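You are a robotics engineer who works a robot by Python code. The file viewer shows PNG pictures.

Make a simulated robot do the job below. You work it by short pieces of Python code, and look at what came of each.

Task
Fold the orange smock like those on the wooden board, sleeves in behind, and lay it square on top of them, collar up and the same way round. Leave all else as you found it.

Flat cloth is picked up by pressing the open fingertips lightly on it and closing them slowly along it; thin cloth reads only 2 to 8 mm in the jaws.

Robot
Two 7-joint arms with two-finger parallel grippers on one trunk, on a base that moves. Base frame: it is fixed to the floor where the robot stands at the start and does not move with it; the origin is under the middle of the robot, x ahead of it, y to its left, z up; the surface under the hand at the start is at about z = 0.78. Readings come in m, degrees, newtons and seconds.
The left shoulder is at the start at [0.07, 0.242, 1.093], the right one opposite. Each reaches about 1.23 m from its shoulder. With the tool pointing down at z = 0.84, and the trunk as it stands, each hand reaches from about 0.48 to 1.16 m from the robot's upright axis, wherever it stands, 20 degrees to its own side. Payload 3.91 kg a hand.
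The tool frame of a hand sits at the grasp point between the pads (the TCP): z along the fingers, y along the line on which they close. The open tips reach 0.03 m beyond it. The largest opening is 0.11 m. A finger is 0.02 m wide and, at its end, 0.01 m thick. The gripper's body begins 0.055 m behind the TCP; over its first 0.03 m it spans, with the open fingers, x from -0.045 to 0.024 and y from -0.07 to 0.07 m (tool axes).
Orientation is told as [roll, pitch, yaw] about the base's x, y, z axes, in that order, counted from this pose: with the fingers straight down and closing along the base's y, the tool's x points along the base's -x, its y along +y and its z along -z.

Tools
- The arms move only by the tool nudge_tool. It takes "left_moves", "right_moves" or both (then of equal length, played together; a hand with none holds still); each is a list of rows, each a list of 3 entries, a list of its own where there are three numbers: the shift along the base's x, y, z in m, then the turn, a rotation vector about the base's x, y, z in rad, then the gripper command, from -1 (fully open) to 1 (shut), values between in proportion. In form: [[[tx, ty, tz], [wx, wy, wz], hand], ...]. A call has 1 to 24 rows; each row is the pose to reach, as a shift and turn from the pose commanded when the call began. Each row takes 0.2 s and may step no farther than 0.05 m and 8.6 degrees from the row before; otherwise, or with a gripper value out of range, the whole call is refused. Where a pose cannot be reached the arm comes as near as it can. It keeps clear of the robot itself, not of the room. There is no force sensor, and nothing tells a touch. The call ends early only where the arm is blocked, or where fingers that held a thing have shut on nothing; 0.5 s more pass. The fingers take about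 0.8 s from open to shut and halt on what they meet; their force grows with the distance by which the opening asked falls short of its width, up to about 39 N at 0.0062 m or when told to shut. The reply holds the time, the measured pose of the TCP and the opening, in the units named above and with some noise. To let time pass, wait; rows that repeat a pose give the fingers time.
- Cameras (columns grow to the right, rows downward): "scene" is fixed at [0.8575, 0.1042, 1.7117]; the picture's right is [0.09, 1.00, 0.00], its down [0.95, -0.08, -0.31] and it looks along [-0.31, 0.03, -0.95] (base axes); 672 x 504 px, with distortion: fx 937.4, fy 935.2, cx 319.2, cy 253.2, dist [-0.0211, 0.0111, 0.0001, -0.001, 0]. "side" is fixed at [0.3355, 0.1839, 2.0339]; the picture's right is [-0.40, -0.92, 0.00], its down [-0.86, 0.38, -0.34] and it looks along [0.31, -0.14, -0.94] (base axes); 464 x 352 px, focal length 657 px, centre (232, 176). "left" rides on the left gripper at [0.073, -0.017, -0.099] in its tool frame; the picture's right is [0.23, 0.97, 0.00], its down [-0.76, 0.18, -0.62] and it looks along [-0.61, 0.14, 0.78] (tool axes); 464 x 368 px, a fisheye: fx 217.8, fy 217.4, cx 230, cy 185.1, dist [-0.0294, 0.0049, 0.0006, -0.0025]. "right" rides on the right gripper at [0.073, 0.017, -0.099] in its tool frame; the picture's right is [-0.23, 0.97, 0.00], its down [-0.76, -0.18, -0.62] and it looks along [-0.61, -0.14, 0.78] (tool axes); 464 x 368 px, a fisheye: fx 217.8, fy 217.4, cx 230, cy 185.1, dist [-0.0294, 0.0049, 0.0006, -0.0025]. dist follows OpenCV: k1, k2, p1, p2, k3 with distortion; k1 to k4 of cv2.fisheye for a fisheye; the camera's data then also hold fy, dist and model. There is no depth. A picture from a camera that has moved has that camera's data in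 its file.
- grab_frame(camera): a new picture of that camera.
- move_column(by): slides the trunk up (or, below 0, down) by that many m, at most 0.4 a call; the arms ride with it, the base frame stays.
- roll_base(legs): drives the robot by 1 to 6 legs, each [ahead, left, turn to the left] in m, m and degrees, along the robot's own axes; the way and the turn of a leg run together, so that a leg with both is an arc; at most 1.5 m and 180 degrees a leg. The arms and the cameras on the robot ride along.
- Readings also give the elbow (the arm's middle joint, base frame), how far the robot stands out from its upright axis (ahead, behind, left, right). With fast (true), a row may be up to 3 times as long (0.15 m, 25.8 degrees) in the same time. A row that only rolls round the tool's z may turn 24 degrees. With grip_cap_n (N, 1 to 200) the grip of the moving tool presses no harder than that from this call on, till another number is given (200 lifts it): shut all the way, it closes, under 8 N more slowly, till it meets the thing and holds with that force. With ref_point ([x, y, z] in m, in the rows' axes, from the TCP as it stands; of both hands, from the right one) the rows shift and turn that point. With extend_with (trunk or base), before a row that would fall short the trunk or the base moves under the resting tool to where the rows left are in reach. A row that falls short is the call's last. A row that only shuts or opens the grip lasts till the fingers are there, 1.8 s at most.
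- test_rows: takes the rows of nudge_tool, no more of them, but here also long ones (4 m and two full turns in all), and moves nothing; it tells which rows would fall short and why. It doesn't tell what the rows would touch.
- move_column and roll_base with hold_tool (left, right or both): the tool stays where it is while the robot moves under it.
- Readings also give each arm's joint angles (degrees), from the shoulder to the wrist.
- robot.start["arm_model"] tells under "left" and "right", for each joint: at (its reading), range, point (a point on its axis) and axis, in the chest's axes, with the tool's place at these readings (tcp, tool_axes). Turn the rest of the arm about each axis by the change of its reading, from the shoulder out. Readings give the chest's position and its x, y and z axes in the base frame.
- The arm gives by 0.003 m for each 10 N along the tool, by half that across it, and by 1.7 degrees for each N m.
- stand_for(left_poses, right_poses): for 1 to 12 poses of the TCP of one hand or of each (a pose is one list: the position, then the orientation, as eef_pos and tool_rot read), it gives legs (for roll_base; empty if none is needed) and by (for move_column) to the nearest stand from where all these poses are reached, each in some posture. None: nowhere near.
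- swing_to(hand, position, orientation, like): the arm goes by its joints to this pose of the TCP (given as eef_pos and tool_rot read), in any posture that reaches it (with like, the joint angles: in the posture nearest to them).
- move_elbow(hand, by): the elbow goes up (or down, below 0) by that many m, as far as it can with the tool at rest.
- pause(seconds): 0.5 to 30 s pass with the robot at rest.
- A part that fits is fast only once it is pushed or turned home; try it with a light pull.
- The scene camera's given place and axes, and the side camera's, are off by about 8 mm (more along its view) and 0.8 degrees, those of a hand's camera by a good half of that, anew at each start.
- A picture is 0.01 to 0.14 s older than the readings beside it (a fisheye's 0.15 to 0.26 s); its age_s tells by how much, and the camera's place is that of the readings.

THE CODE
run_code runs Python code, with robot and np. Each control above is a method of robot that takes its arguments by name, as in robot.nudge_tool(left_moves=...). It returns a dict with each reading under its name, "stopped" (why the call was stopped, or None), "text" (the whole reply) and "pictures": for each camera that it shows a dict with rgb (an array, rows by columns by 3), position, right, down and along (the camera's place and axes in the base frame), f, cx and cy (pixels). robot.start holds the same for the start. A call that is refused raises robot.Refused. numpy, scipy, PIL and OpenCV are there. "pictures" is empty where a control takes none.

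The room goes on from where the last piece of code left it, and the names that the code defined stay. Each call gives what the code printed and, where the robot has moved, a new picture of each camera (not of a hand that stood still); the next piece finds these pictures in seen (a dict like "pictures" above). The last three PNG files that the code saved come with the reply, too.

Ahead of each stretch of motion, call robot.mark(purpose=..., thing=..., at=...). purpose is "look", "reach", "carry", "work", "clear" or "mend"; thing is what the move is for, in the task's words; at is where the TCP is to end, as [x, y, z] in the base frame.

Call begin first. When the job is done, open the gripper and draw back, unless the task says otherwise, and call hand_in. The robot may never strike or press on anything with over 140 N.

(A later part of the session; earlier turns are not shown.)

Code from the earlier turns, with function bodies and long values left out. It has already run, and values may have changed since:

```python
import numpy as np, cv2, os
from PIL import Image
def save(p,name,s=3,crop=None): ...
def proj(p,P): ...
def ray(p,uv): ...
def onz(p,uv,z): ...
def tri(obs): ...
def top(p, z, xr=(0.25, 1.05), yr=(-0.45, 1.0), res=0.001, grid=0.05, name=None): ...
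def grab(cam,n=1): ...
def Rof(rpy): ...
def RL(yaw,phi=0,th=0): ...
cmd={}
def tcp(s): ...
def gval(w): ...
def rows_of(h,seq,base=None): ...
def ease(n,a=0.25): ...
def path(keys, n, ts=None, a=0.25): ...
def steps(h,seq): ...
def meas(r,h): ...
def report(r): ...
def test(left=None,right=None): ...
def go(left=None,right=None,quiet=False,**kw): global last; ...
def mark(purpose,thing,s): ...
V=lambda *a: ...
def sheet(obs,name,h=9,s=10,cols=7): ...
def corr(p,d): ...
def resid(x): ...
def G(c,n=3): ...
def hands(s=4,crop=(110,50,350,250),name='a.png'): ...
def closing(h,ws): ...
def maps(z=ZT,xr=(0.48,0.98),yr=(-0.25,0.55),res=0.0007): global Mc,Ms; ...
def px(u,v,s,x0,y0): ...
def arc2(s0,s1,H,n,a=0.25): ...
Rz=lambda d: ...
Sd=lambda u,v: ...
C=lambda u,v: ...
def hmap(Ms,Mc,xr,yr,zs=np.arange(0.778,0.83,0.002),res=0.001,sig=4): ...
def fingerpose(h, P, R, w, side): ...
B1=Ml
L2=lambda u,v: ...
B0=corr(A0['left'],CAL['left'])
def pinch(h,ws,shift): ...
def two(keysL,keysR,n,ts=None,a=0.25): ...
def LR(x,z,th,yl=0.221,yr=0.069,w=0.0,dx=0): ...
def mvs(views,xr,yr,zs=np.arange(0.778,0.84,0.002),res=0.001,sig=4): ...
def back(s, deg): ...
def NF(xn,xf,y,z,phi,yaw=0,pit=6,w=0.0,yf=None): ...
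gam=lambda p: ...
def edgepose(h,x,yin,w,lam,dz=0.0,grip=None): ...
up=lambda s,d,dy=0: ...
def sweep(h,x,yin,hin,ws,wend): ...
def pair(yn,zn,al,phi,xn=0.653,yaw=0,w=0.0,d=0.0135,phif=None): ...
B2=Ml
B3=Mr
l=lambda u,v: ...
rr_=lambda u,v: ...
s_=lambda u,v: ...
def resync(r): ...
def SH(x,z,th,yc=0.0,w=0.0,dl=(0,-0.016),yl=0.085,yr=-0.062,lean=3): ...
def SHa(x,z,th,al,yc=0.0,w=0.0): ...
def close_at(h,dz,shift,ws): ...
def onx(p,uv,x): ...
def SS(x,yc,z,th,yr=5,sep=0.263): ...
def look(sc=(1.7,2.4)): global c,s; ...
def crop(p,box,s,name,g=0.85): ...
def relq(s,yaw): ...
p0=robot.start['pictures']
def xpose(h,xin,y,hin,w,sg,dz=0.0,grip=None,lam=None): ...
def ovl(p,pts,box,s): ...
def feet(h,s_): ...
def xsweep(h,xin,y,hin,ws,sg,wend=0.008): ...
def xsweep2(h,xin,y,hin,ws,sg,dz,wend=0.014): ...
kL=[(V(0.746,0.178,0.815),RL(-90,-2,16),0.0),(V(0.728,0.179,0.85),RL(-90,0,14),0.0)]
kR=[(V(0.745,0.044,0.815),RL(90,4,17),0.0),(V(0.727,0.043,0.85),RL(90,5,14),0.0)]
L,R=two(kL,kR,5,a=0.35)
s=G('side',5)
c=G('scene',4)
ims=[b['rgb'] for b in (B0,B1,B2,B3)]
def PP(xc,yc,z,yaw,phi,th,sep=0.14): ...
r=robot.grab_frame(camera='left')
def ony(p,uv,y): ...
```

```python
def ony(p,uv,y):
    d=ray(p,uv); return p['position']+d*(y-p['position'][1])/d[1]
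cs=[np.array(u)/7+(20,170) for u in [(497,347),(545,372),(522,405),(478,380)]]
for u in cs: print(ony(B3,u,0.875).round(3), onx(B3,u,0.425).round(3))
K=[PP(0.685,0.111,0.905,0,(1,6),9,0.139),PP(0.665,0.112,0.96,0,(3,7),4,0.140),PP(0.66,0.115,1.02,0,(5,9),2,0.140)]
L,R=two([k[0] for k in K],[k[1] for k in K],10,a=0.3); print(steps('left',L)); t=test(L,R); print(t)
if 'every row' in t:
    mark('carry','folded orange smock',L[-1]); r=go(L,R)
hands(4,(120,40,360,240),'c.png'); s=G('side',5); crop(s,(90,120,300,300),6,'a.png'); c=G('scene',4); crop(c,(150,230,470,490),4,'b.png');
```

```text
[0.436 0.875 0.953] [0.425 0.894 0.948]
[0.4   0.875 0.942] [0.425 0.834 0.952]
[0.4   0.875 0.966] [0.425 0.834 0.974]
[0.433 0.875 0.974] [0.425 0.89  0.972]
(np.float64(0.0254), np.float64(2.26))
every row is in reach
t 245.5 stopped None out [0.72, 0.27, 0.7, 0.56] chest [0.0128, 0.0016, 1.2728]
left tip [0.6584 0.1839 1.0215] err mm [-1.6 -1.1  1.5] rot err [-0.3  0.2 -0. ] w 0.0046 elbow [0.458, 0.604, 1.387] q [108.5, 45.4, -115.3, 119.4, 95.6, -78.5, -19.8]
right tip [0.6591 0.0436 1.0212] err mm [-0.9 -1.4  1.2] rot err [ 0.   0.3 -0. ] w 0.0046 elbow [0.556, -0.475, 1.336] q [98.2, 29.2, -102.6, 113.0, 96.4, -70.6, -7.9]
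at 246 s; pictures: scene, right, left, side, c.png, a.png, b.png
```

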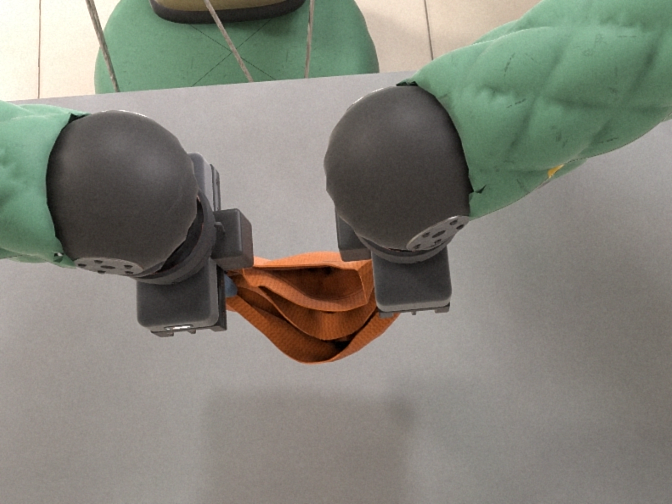

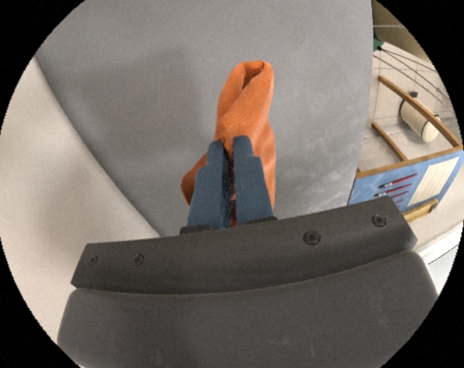

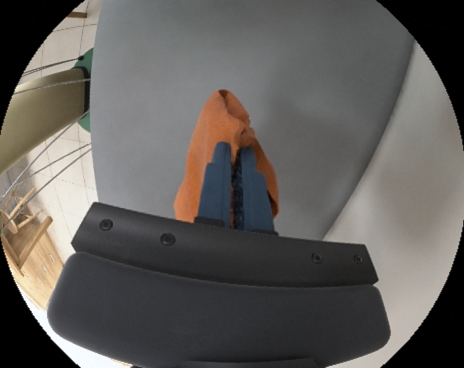

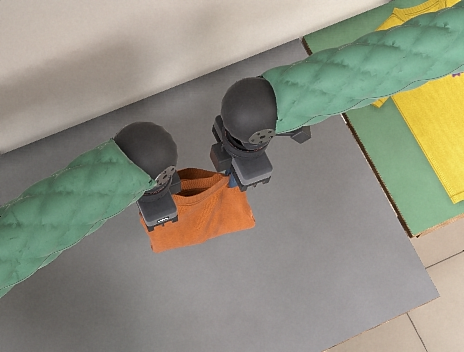

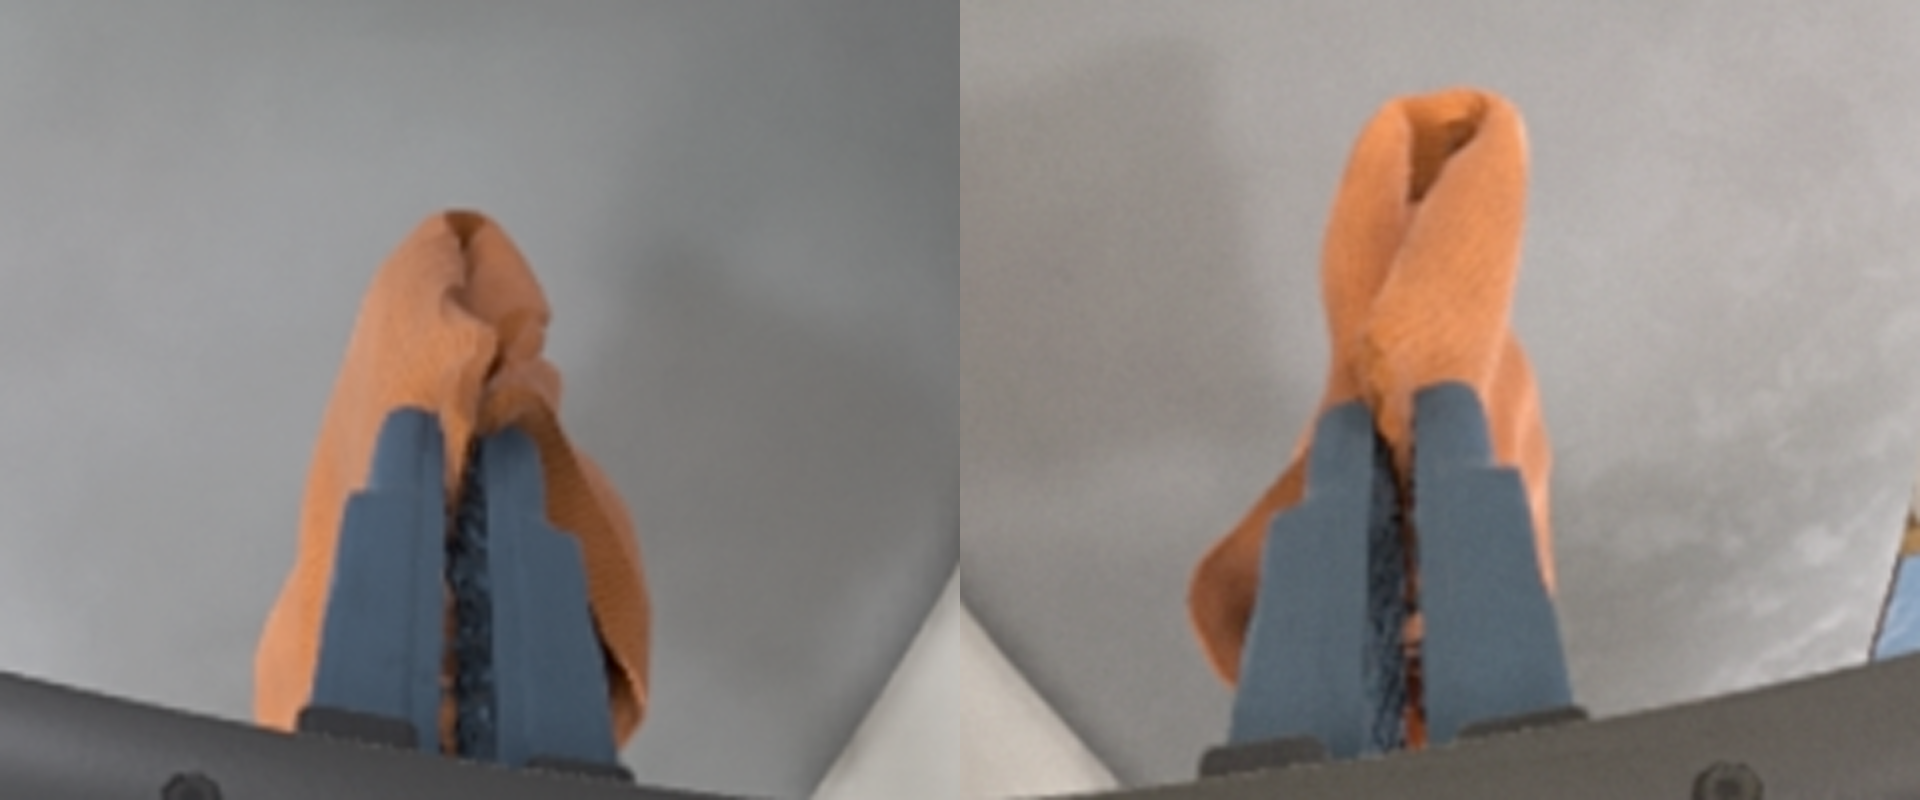

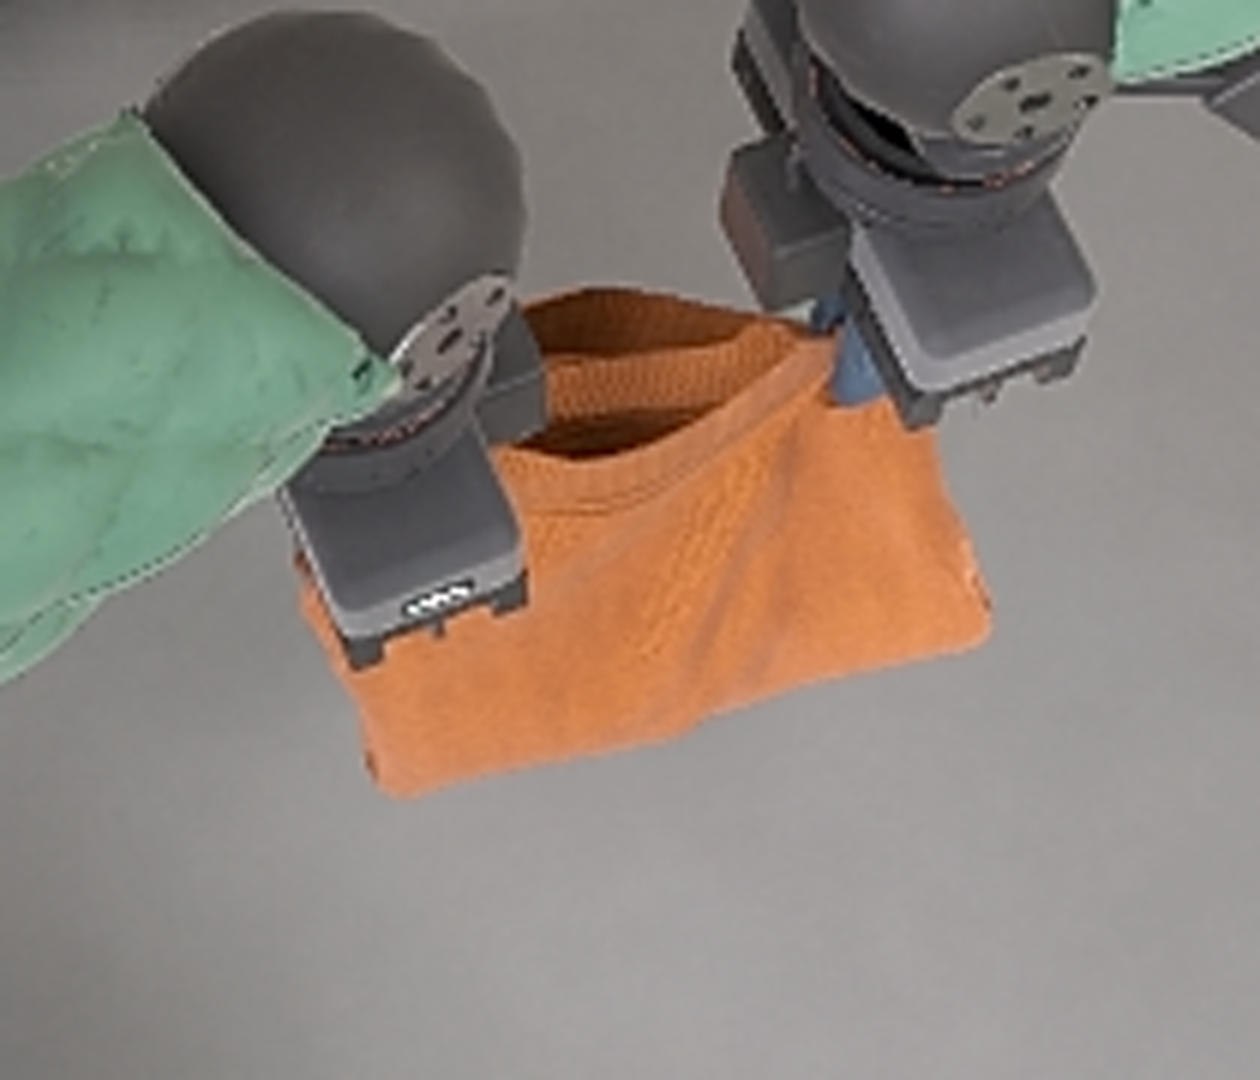

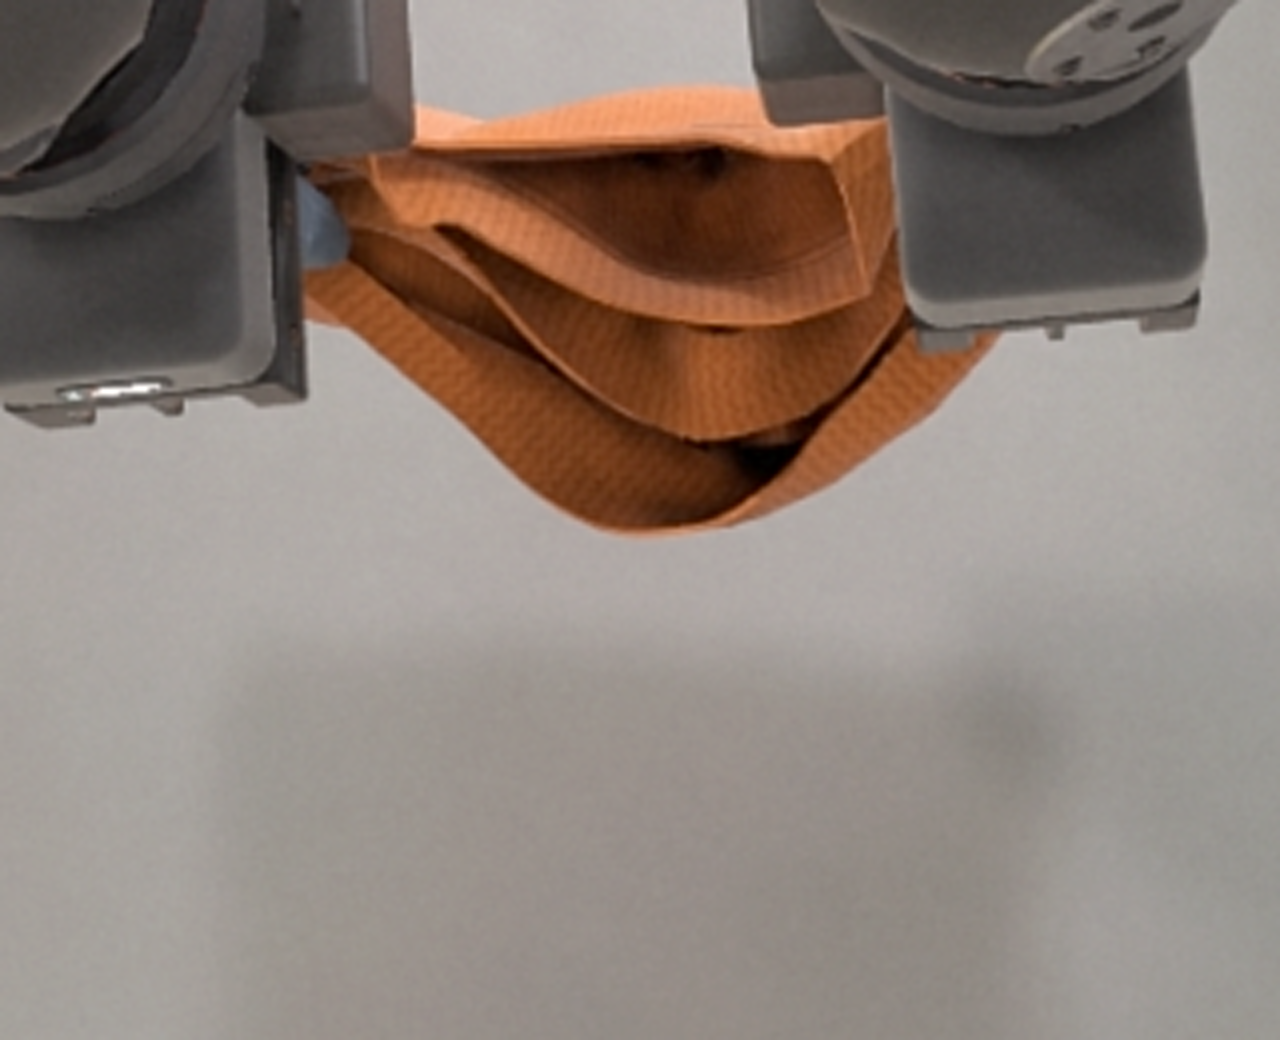

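```python
s=G('side',4); pl=grab('left',3); pr=grab('right',3)
def topmost(p,box):
    im=p['rgb'].astype(int); m=(im[...,0]-im[...,2]>50)&(im[...,0]-im[...,1]>30); mm=np.zeros_like(m); mm[box[1]:box[3],box[0]:box[2]]=m[box[1]:box[3],box[0]:box[2]]
    v,u=np.nonzero(mm); k=v<=v.min()+3; return np.array([u[k].mean(),v.min()+1.5])
ul=topmost(pl,(180,40,300,150)); ur=topmost(pr,(180,30,300,150)); print(ul,ur)
print(tri([(s,(153.5,250.5)),(pl,ul)])); print(tri([(s,(254,225)),(pr,ur)]))
crop(s,(130,150,280,270),8,'a.png');
```

```text
[221.90140845  92.5       ] [254.44680851  61.5       ]
(array([0.6393572 , 0.20370049, 0.88783262]), [array([ 1. , -1.5]), array([-0.9, -2.3])])
(array([0.61224985, 0.02329271, 0.87486872]), [array([-1.2, -0.6]), array([ 1.2, -1.5])])
at 246 s; pictures: a.png
```

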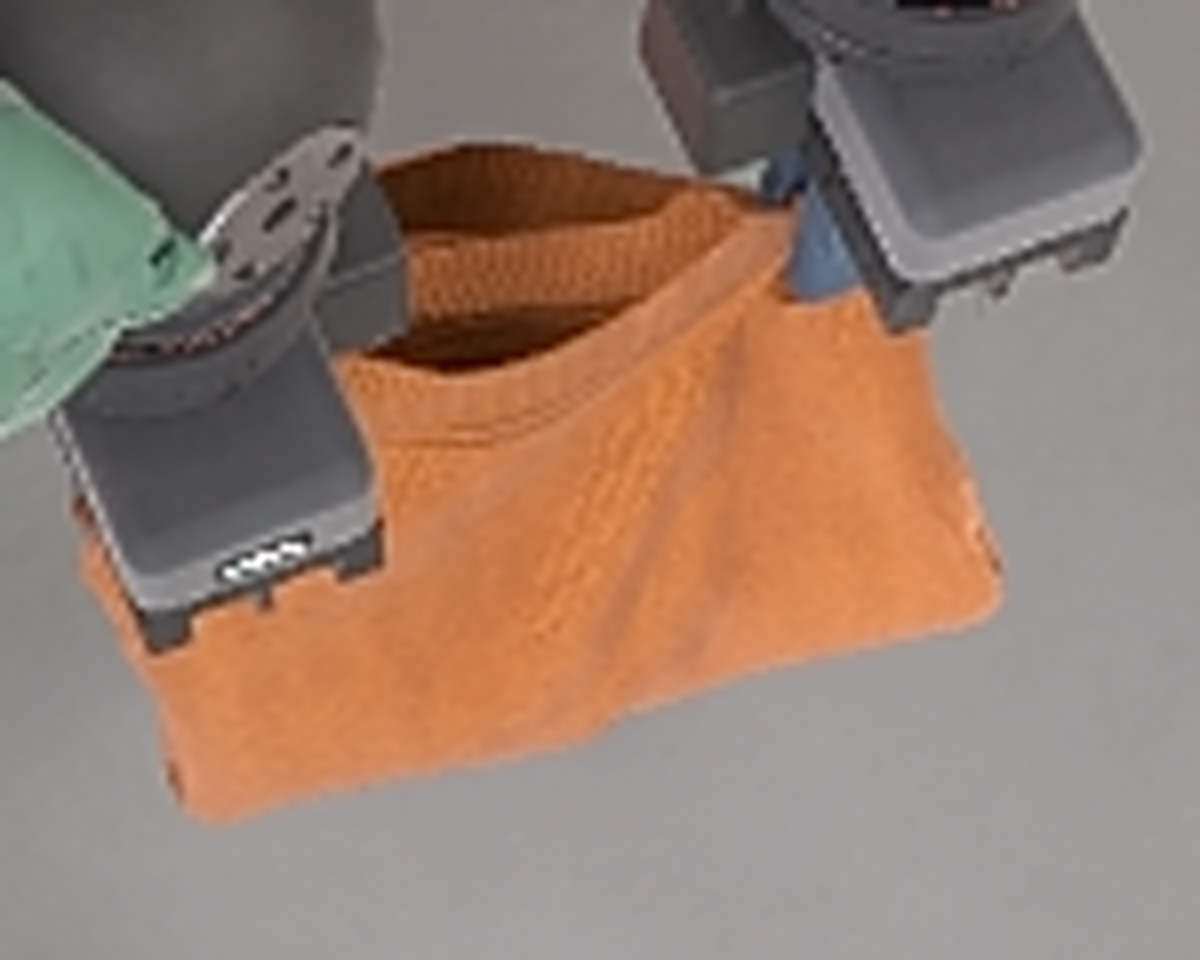

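```python
mark('carry','folded orange smock',cmd['left'])
r=robot.move_elbow(hand='left',by=0.17); report(r); print(np.hypot(*r['left_elbow'][:2]))
```

```text
t 247.5 stopped None out [0.73, 0.27, 0.6, 0.56] chest [0.0128, 0.0009, 1.2737]
left tip [0.6587 0.1837 1.0214] err mm [-1.3 -1.3  1.4] rot err [-0.3  0.2 -0. ] w 0.0046 elbow [0.453, 0.504, 1.556] q [129.9, 31.2, -143.7, 119.3, 109.9, -55.4, -25.4]
right tip [0.6593 0.0435 1.0211] err mm [-0.7 -1.5  1.1] rot err [ 0.   0.3 -0. ] w 0.0046 elbow [0.556, -0.474, 1.336] q [98.2, 29.1, -102.6, 112.9, 96.3, -70.6, -7.9]
0.677661419884591
at 248 s; pictures: scene, side
```

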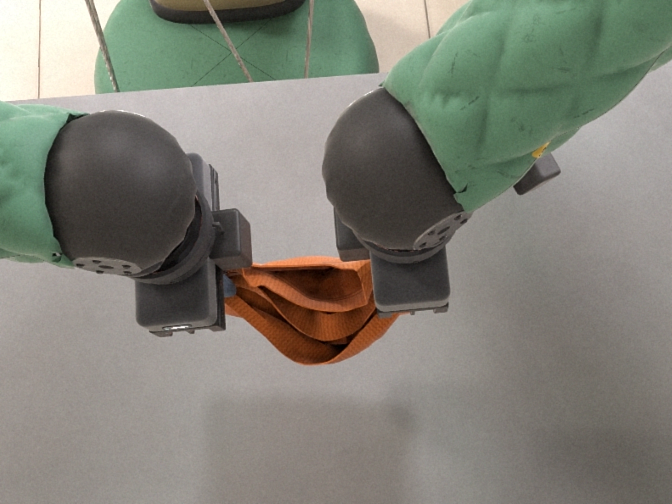

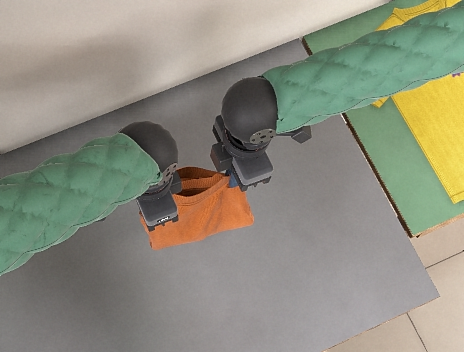

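```python
turn=42
K=[PP(0.49,0.731,1.02,-3,(15,17),0),PP(0.53,0.73,0.93,-3,(15,17),15),PP(0.60,0.728,0.85,-3,(15,17),28),PP(0.655,0.726,0.855,-3,(15,17),30)]
t=robot.test_rows(left_moves=rows_of('left',[back(k[0],turn) for k in K]),right_moves=rows_of('right',[back(k[1],turn) for k in K]))['text']; print(t)
if 'every row' in t:
    robot.mark(purpose='carry',thing='folded orange smock',at=[0.37,0.58,1.05])
    r=robot.roll_base(legs=[[0,0,turn]]); print(r['text']); resync(r); report(r)
    hands(2,(0,0,464,368),'c.png')
```

```text
every row is in reach
clock: 250.5
left_eef_pos: [0.3676, 0.5776, 1.0515]
left_tool_rot: [-2.2, 4.7, -48.2]
left_grip_width: 0.0046
left_joint angles: [129.9, 31.2, -143.7, 119.3, 109.8, -55.5, -25.5]
left_elbow: [-0.003, 0.678, 1.555]
right_eef_pos: [0.4635, 0.4718, 1.0512]
right_tool_rot: [2.3, -9.1, 131.7]
right_grip_width: 0.0045
right_joint angles: [98.2, 29.2, -102.6, 113.1, 96.2, -70.5, -7.7]
right_elbow: [0.731, 0.022, 1.336]
trunk travel left (down, up): [-0.719, 0.221]
robot x, y, heading: [-0.0015, 0.0001, 42.4]
stands out: [0.73, 0.27, 0.6, 0.56]
chest position: [0.0092, 0.0094, 1.2737]
chest axes: [[0.7407, 0.6718, -0.0102], [-0.6718, 0.7407, -0.0003], [0.0074, 0.007, 0.9999]]
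t 250.5 stopped None out [0.73, 0.27, 0.6, 0.56] chest [0.0092, 0.0094, 1.2737]
left tip [0.3651 0.5787 1.0216] err mm [-1.  -1.   1.8] rot err [0. 0. 0.] w 0.0046 elbow [-0.003, 0.678, 1.555] q [129.9, 31.2, -143.7, 119.3, 109.8, -55.5, -25.5]
right tip [0.4594 0.4745 1.0216] err mm [-1.  -1.7  1.2] rot err [0. 0. 0.] w 0.0045 elbow [0.731, 0.022, 1.336] q [98.2, 29.2, -102.6, 113.1, 96.2, -70.5, -7.7]
at 251 s; pictures: scene, right, left, side, c.png
```

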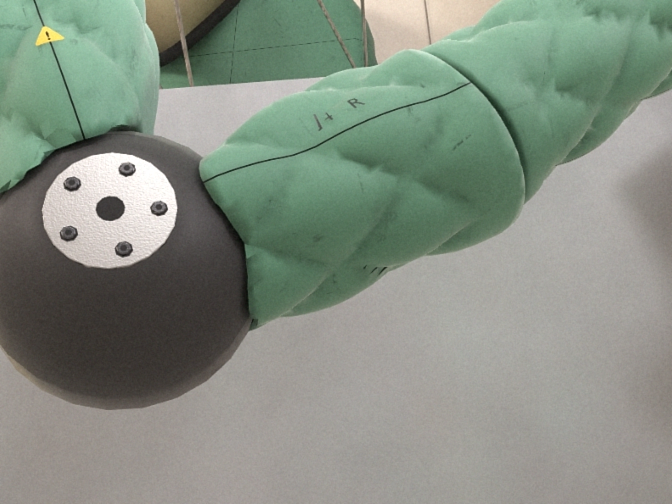

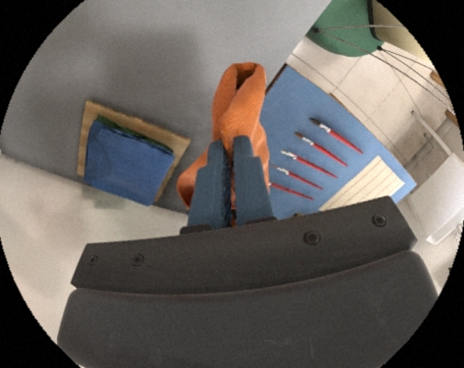

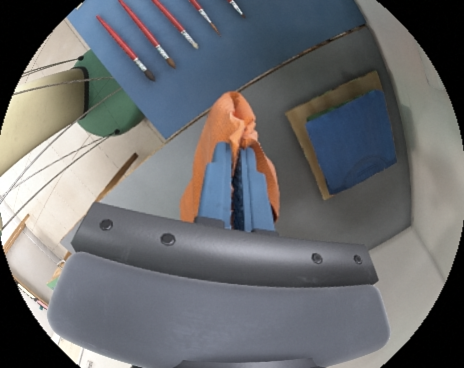

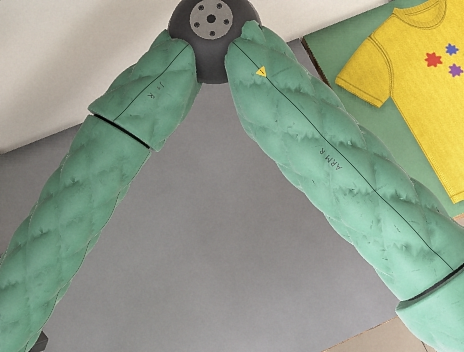

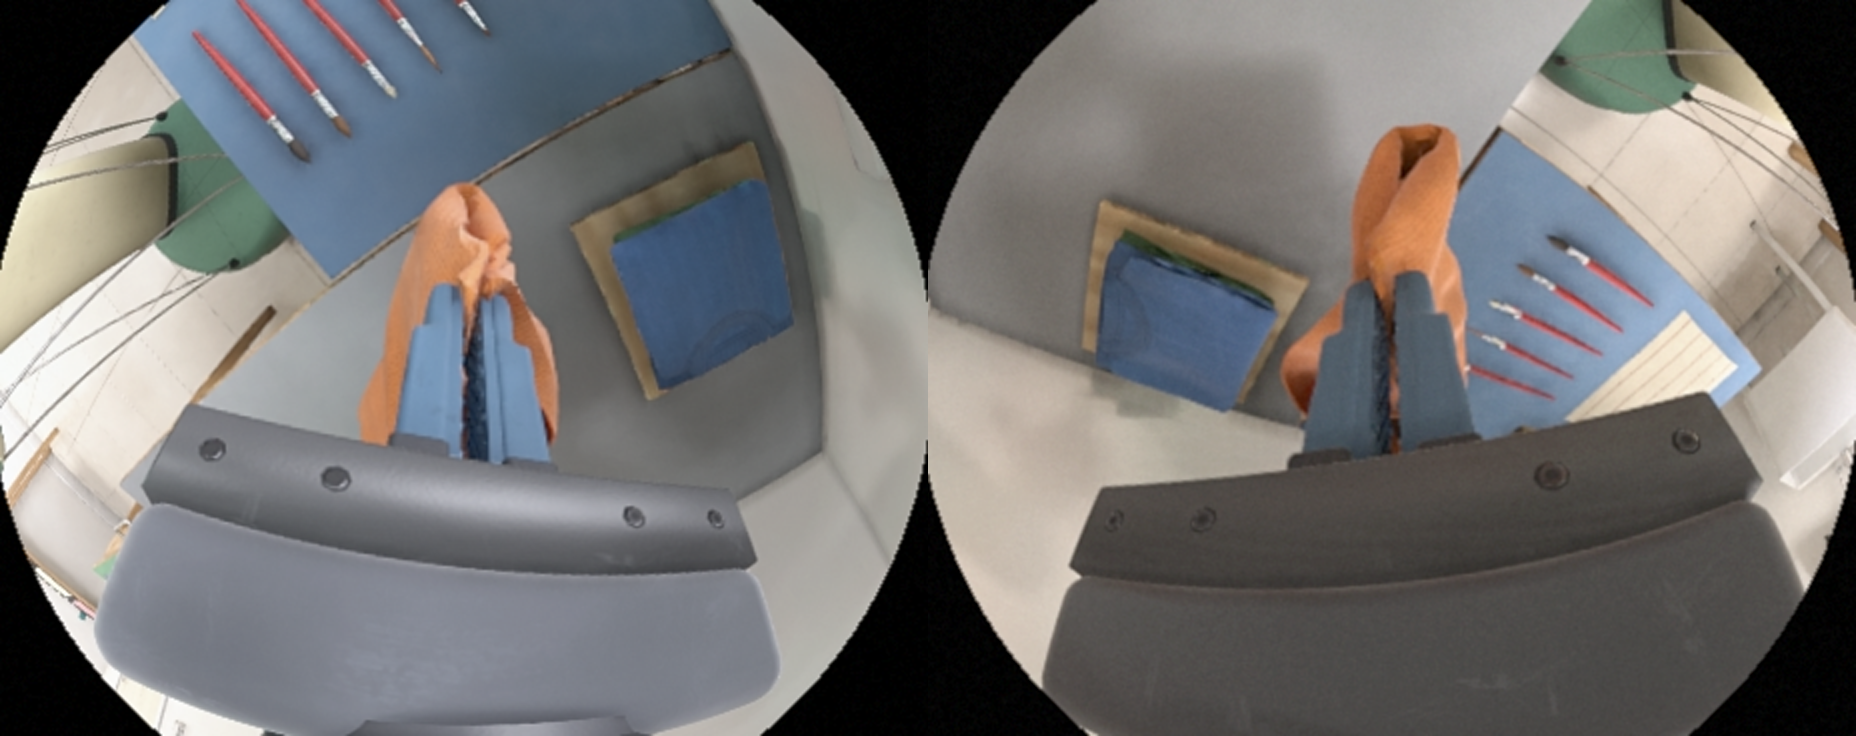

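```python
C0=grab('left',6); C1=grab('right',6)
def brt(im,g=0.65): return np.clip((im/255.)**g*255*1.05,0,255).astype(np.uint8)
def tops(ps,z,xr=(0.40,0.72),yr=(0.58,0.90),res=0.0004,name='a.png',g=0.65):
    out=[]
    for p in ps:
        q=dict(p); q['rgb']=brt(p['rgb'],g); out.append(top(q,z,xr,yr,res,grid=0.02))
    Image.fromarray(np.hstack(out)).save(name)
tops([C0,C1],0.822); tops([C0,C1],0.780,(0.34,0.98),(0.58,0.94),0.0007,'b.png')
Image.fromarray(np.hstack([crop(C0,(275,60,415,210),6,None,0.65),crop(C1,(65,80,205,230),6,None,0.65)])).save('c.png')
```

```text
at 253 s; pictures: a.png, b.png, c.png
```

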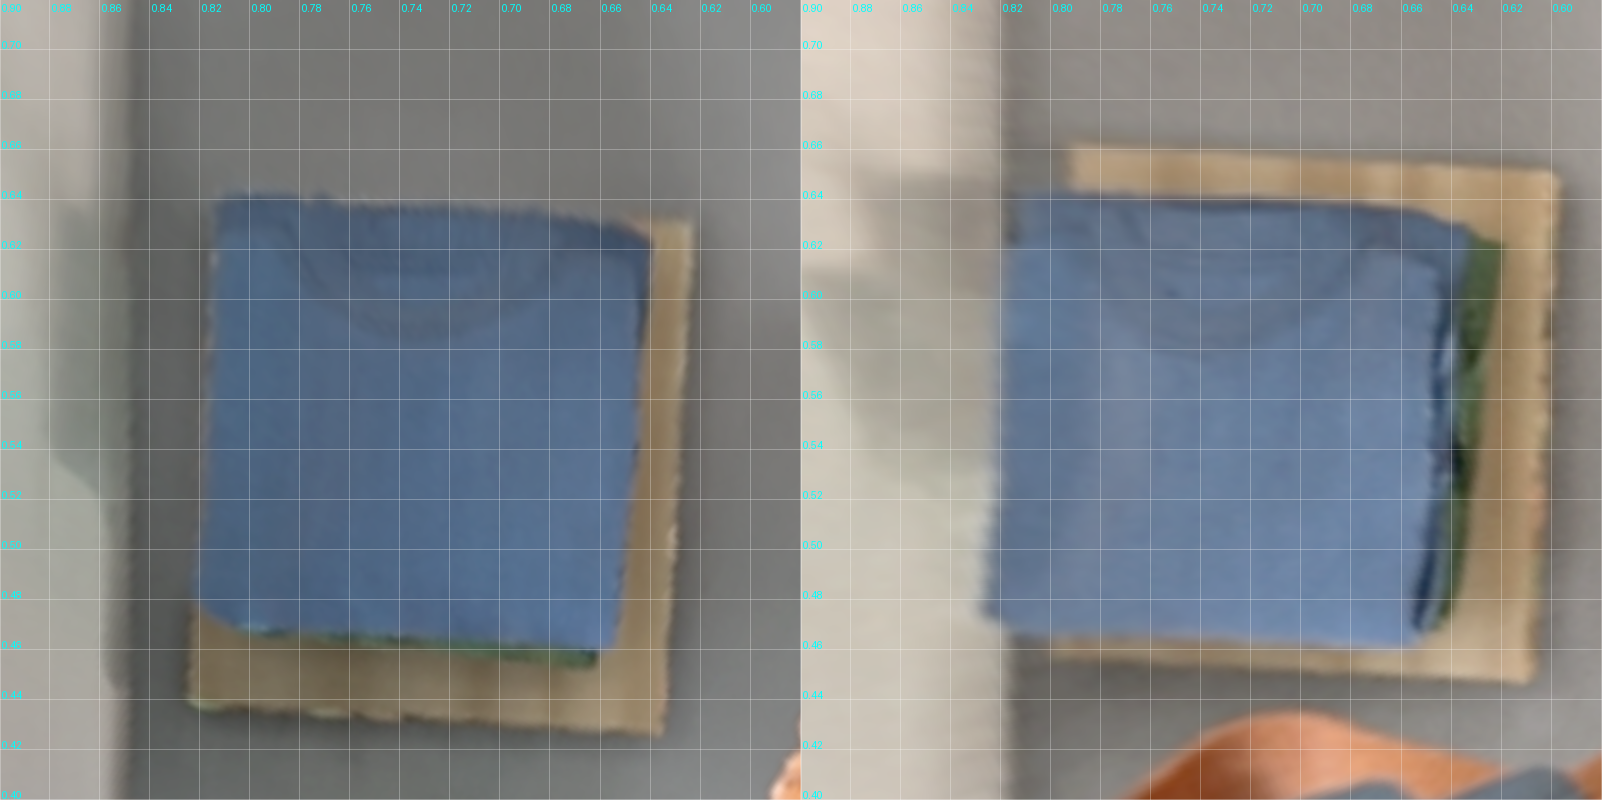

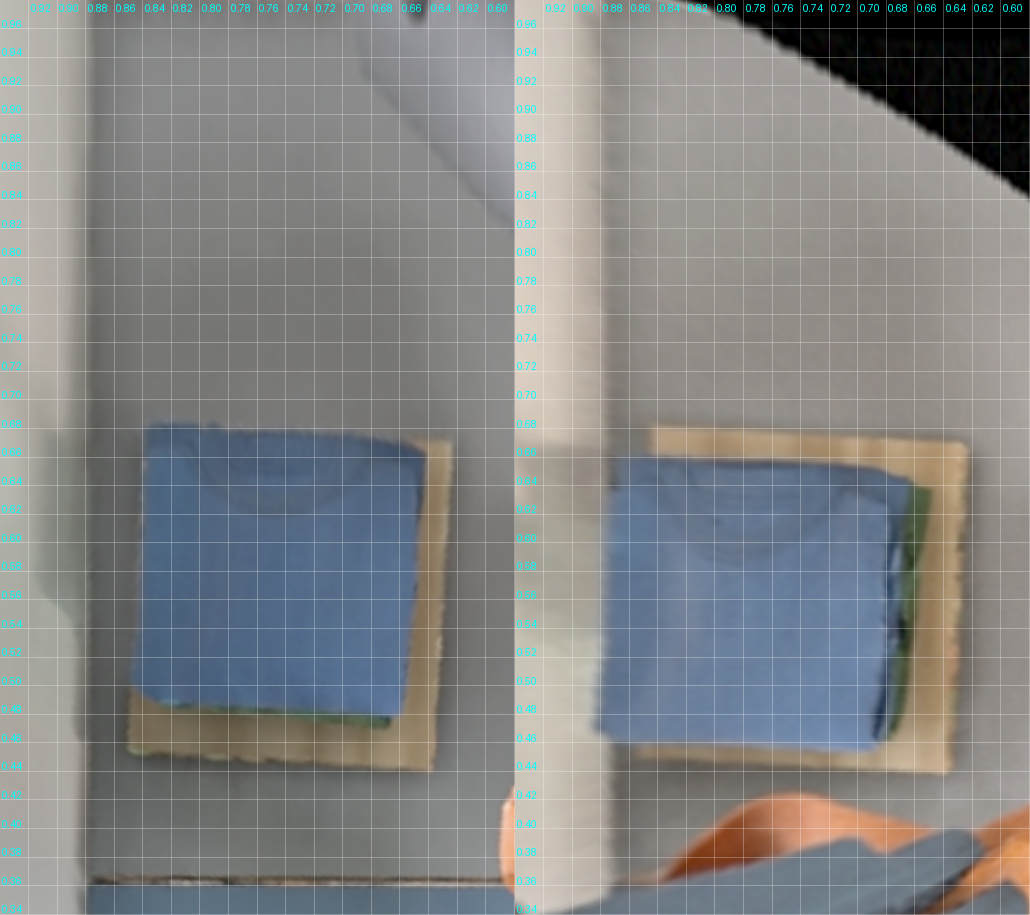

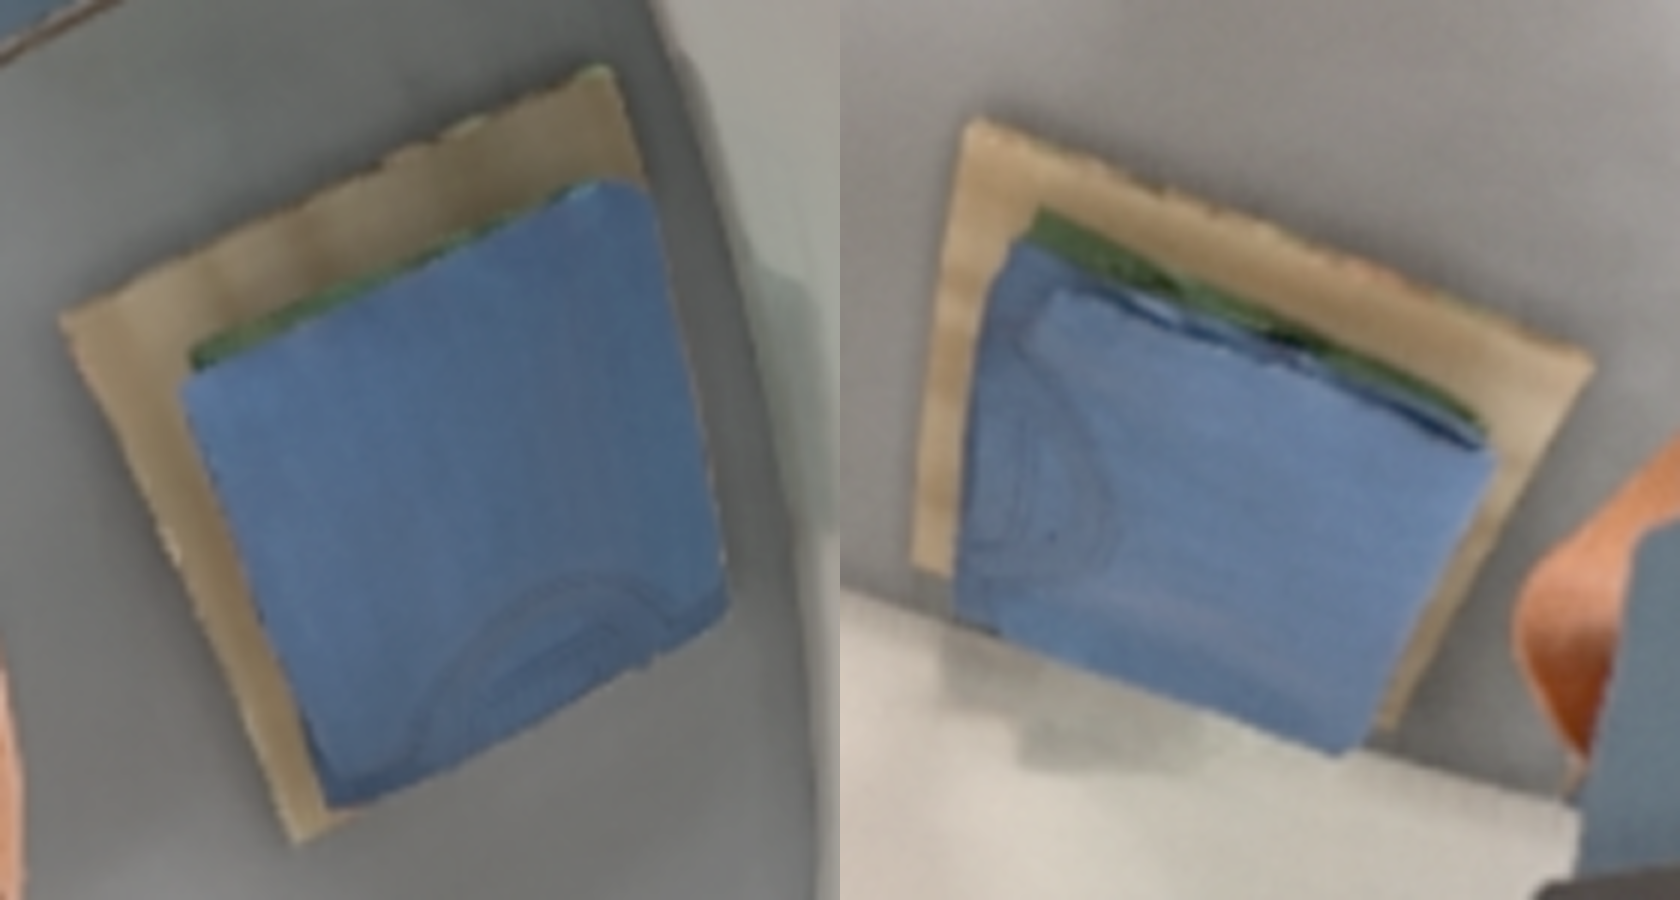

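```python
H0=PP(0.503,0.735,1.003,1,(20,21),3)
M0=PP(0.465,0.635,1.025,20,(14,16),2)
L,R=two([M0[0],H0[0]],[M0[1],H0[1]],15,a=0.35); print(steps('left',L),steps('right',R)); t=test(L,R); print(t)
print([round(np.linalg.norm(a[0]-b[0]),4) for a,b in zip(L,R)])
if 'every row' in t:
    mark('carry','folded orange smock',L[-1]); r=go(L,R)
    hands(2,(0,0,464,368),'c.png')
```

```text
(np.float64(0.0235), np.float64(4.11)) (np.float64(0.018), np.float64(4.08))
every row is in reach
[np.float64(0.1398), np.float64(0.1395), np.float64(0.1392), np.float64(0.1387), np.float64(0.1383), np.float64(0.1379), np.float64(0.1377), np.float64(0.1376), np.float64(0.1377), np.float64(0.138), np.float64(0.1384), np.float64(0.1389), np.float64(0.1394), np.float64(0.1398), np.float64(0.14)]
t 258.3 stopped None out [0.95, 0.27, 0.62, 0.46] chest [0.0096, 0.0121, 1.2729]
left tip [0.5003 0.8046 1.0048] err mm [-1.5 -0.4  1.8] rot err [-0.1 -0.2  0.1] w 0.0046 elbow [0.038, 0.73, 1.409] q [109.5, 33.4, -125.3, 90.1, 86.6, -72.8, -76.2]
right tip [0.503  0.6637 1.0039] err mm [-1.2 -1.3  0.9] rot err [ 0.  -0.1  0.1] w 0.0043 elbow [0.694, 0.119, 1.307] q [94.5, 18.4, -101.7, 93.8, 85.4, -59.2, 29.1]
at 258 s; pictures: scene, right, left, side, c.png
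```

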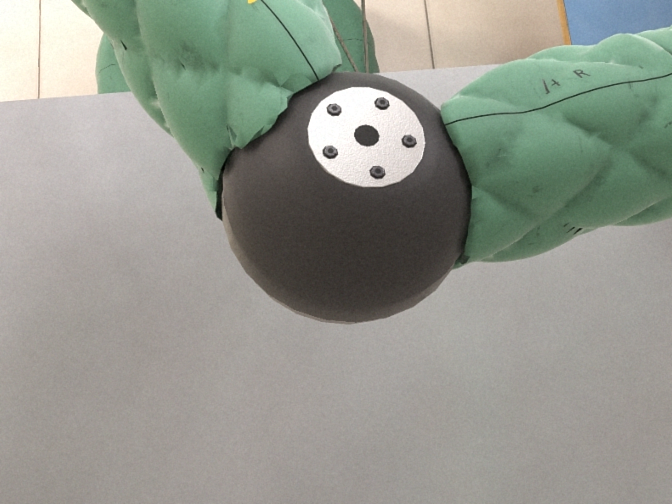

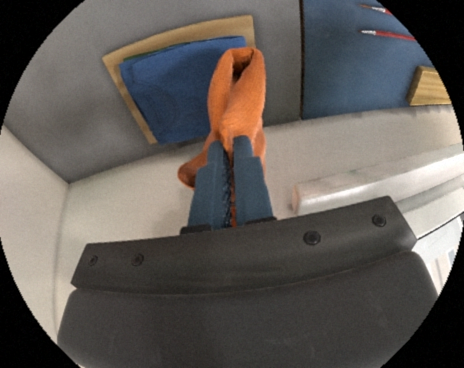

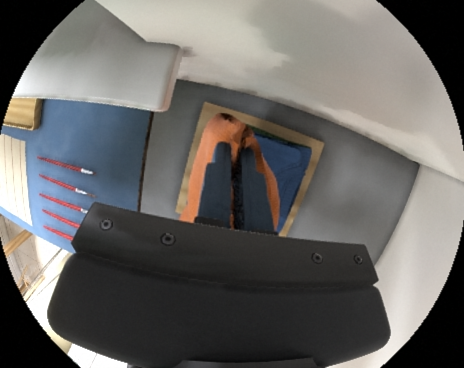

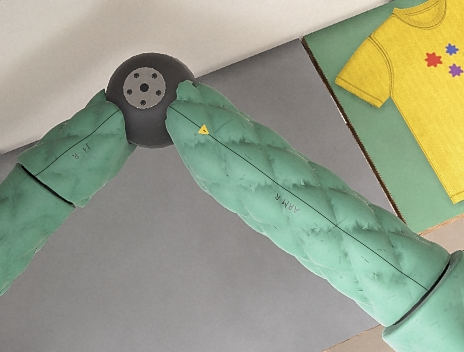

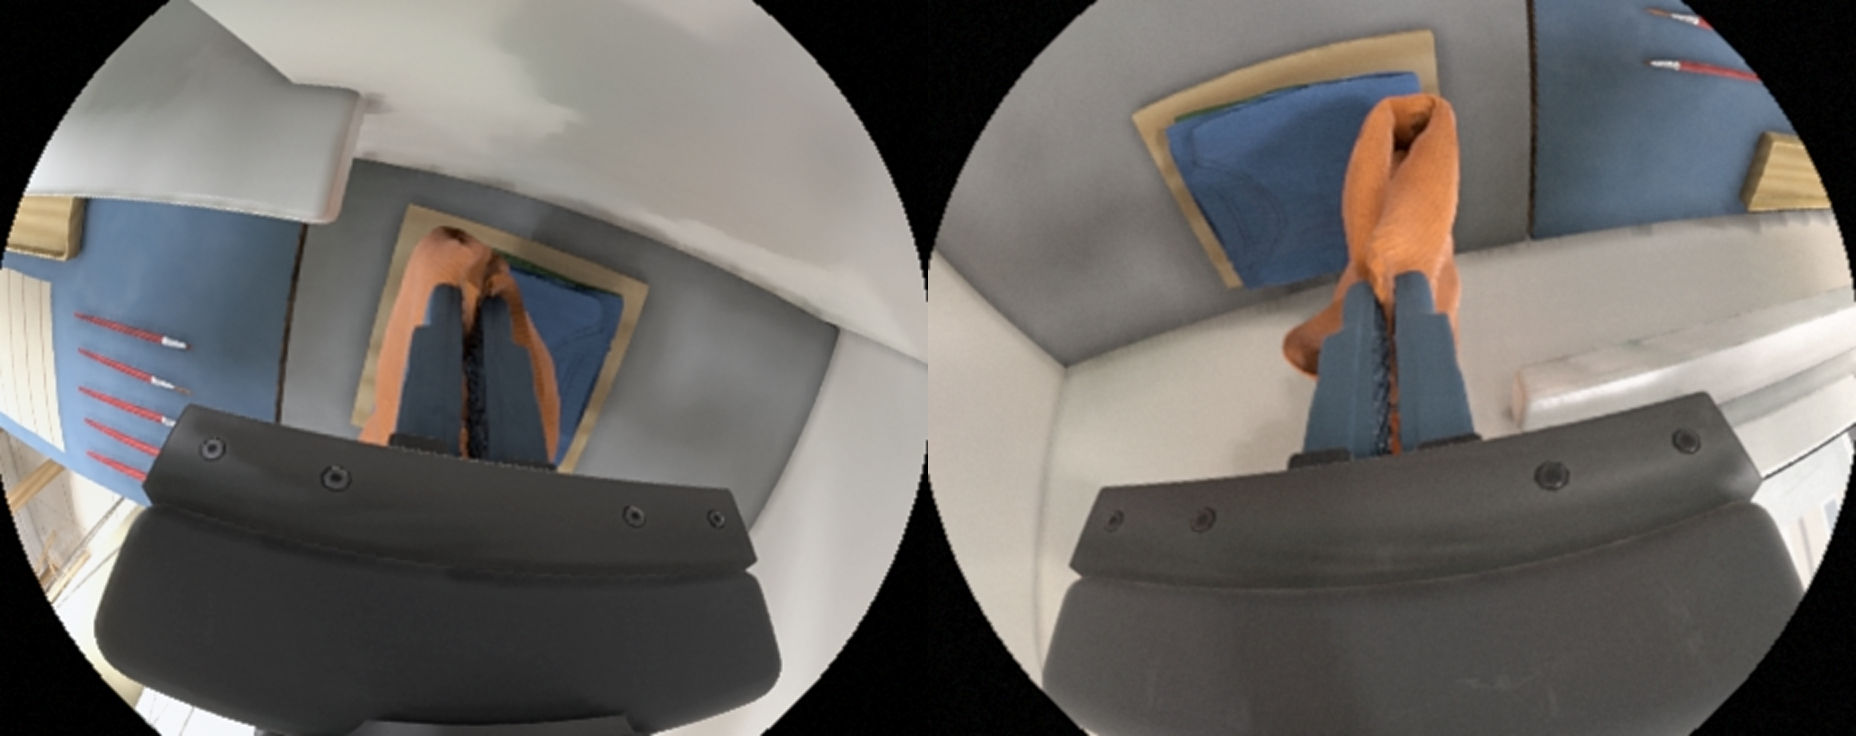

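```python
D0=grab('left',5); D1=grab('right',5)
Image.fromarray(np.hstack([crop(D0,(170,90,335,245),5,None,0.7),crop(D1,(110,10,275,165),5,None,0.7)])).save('c.png')
tops([D0,D1],0.865,name='a.png',g=0.7); tops([D0,D1],0.822,name='b.png',g=0.7)
for u in [(165,110),(180,47)]: print('sill',onz(D0,u,0.974).round(3))
```

```text
sill [0.441 0.824 0.974]
sill [0.44  0.879 0.974]
at 259 s; pictures: c.png, a.png, b.png
```

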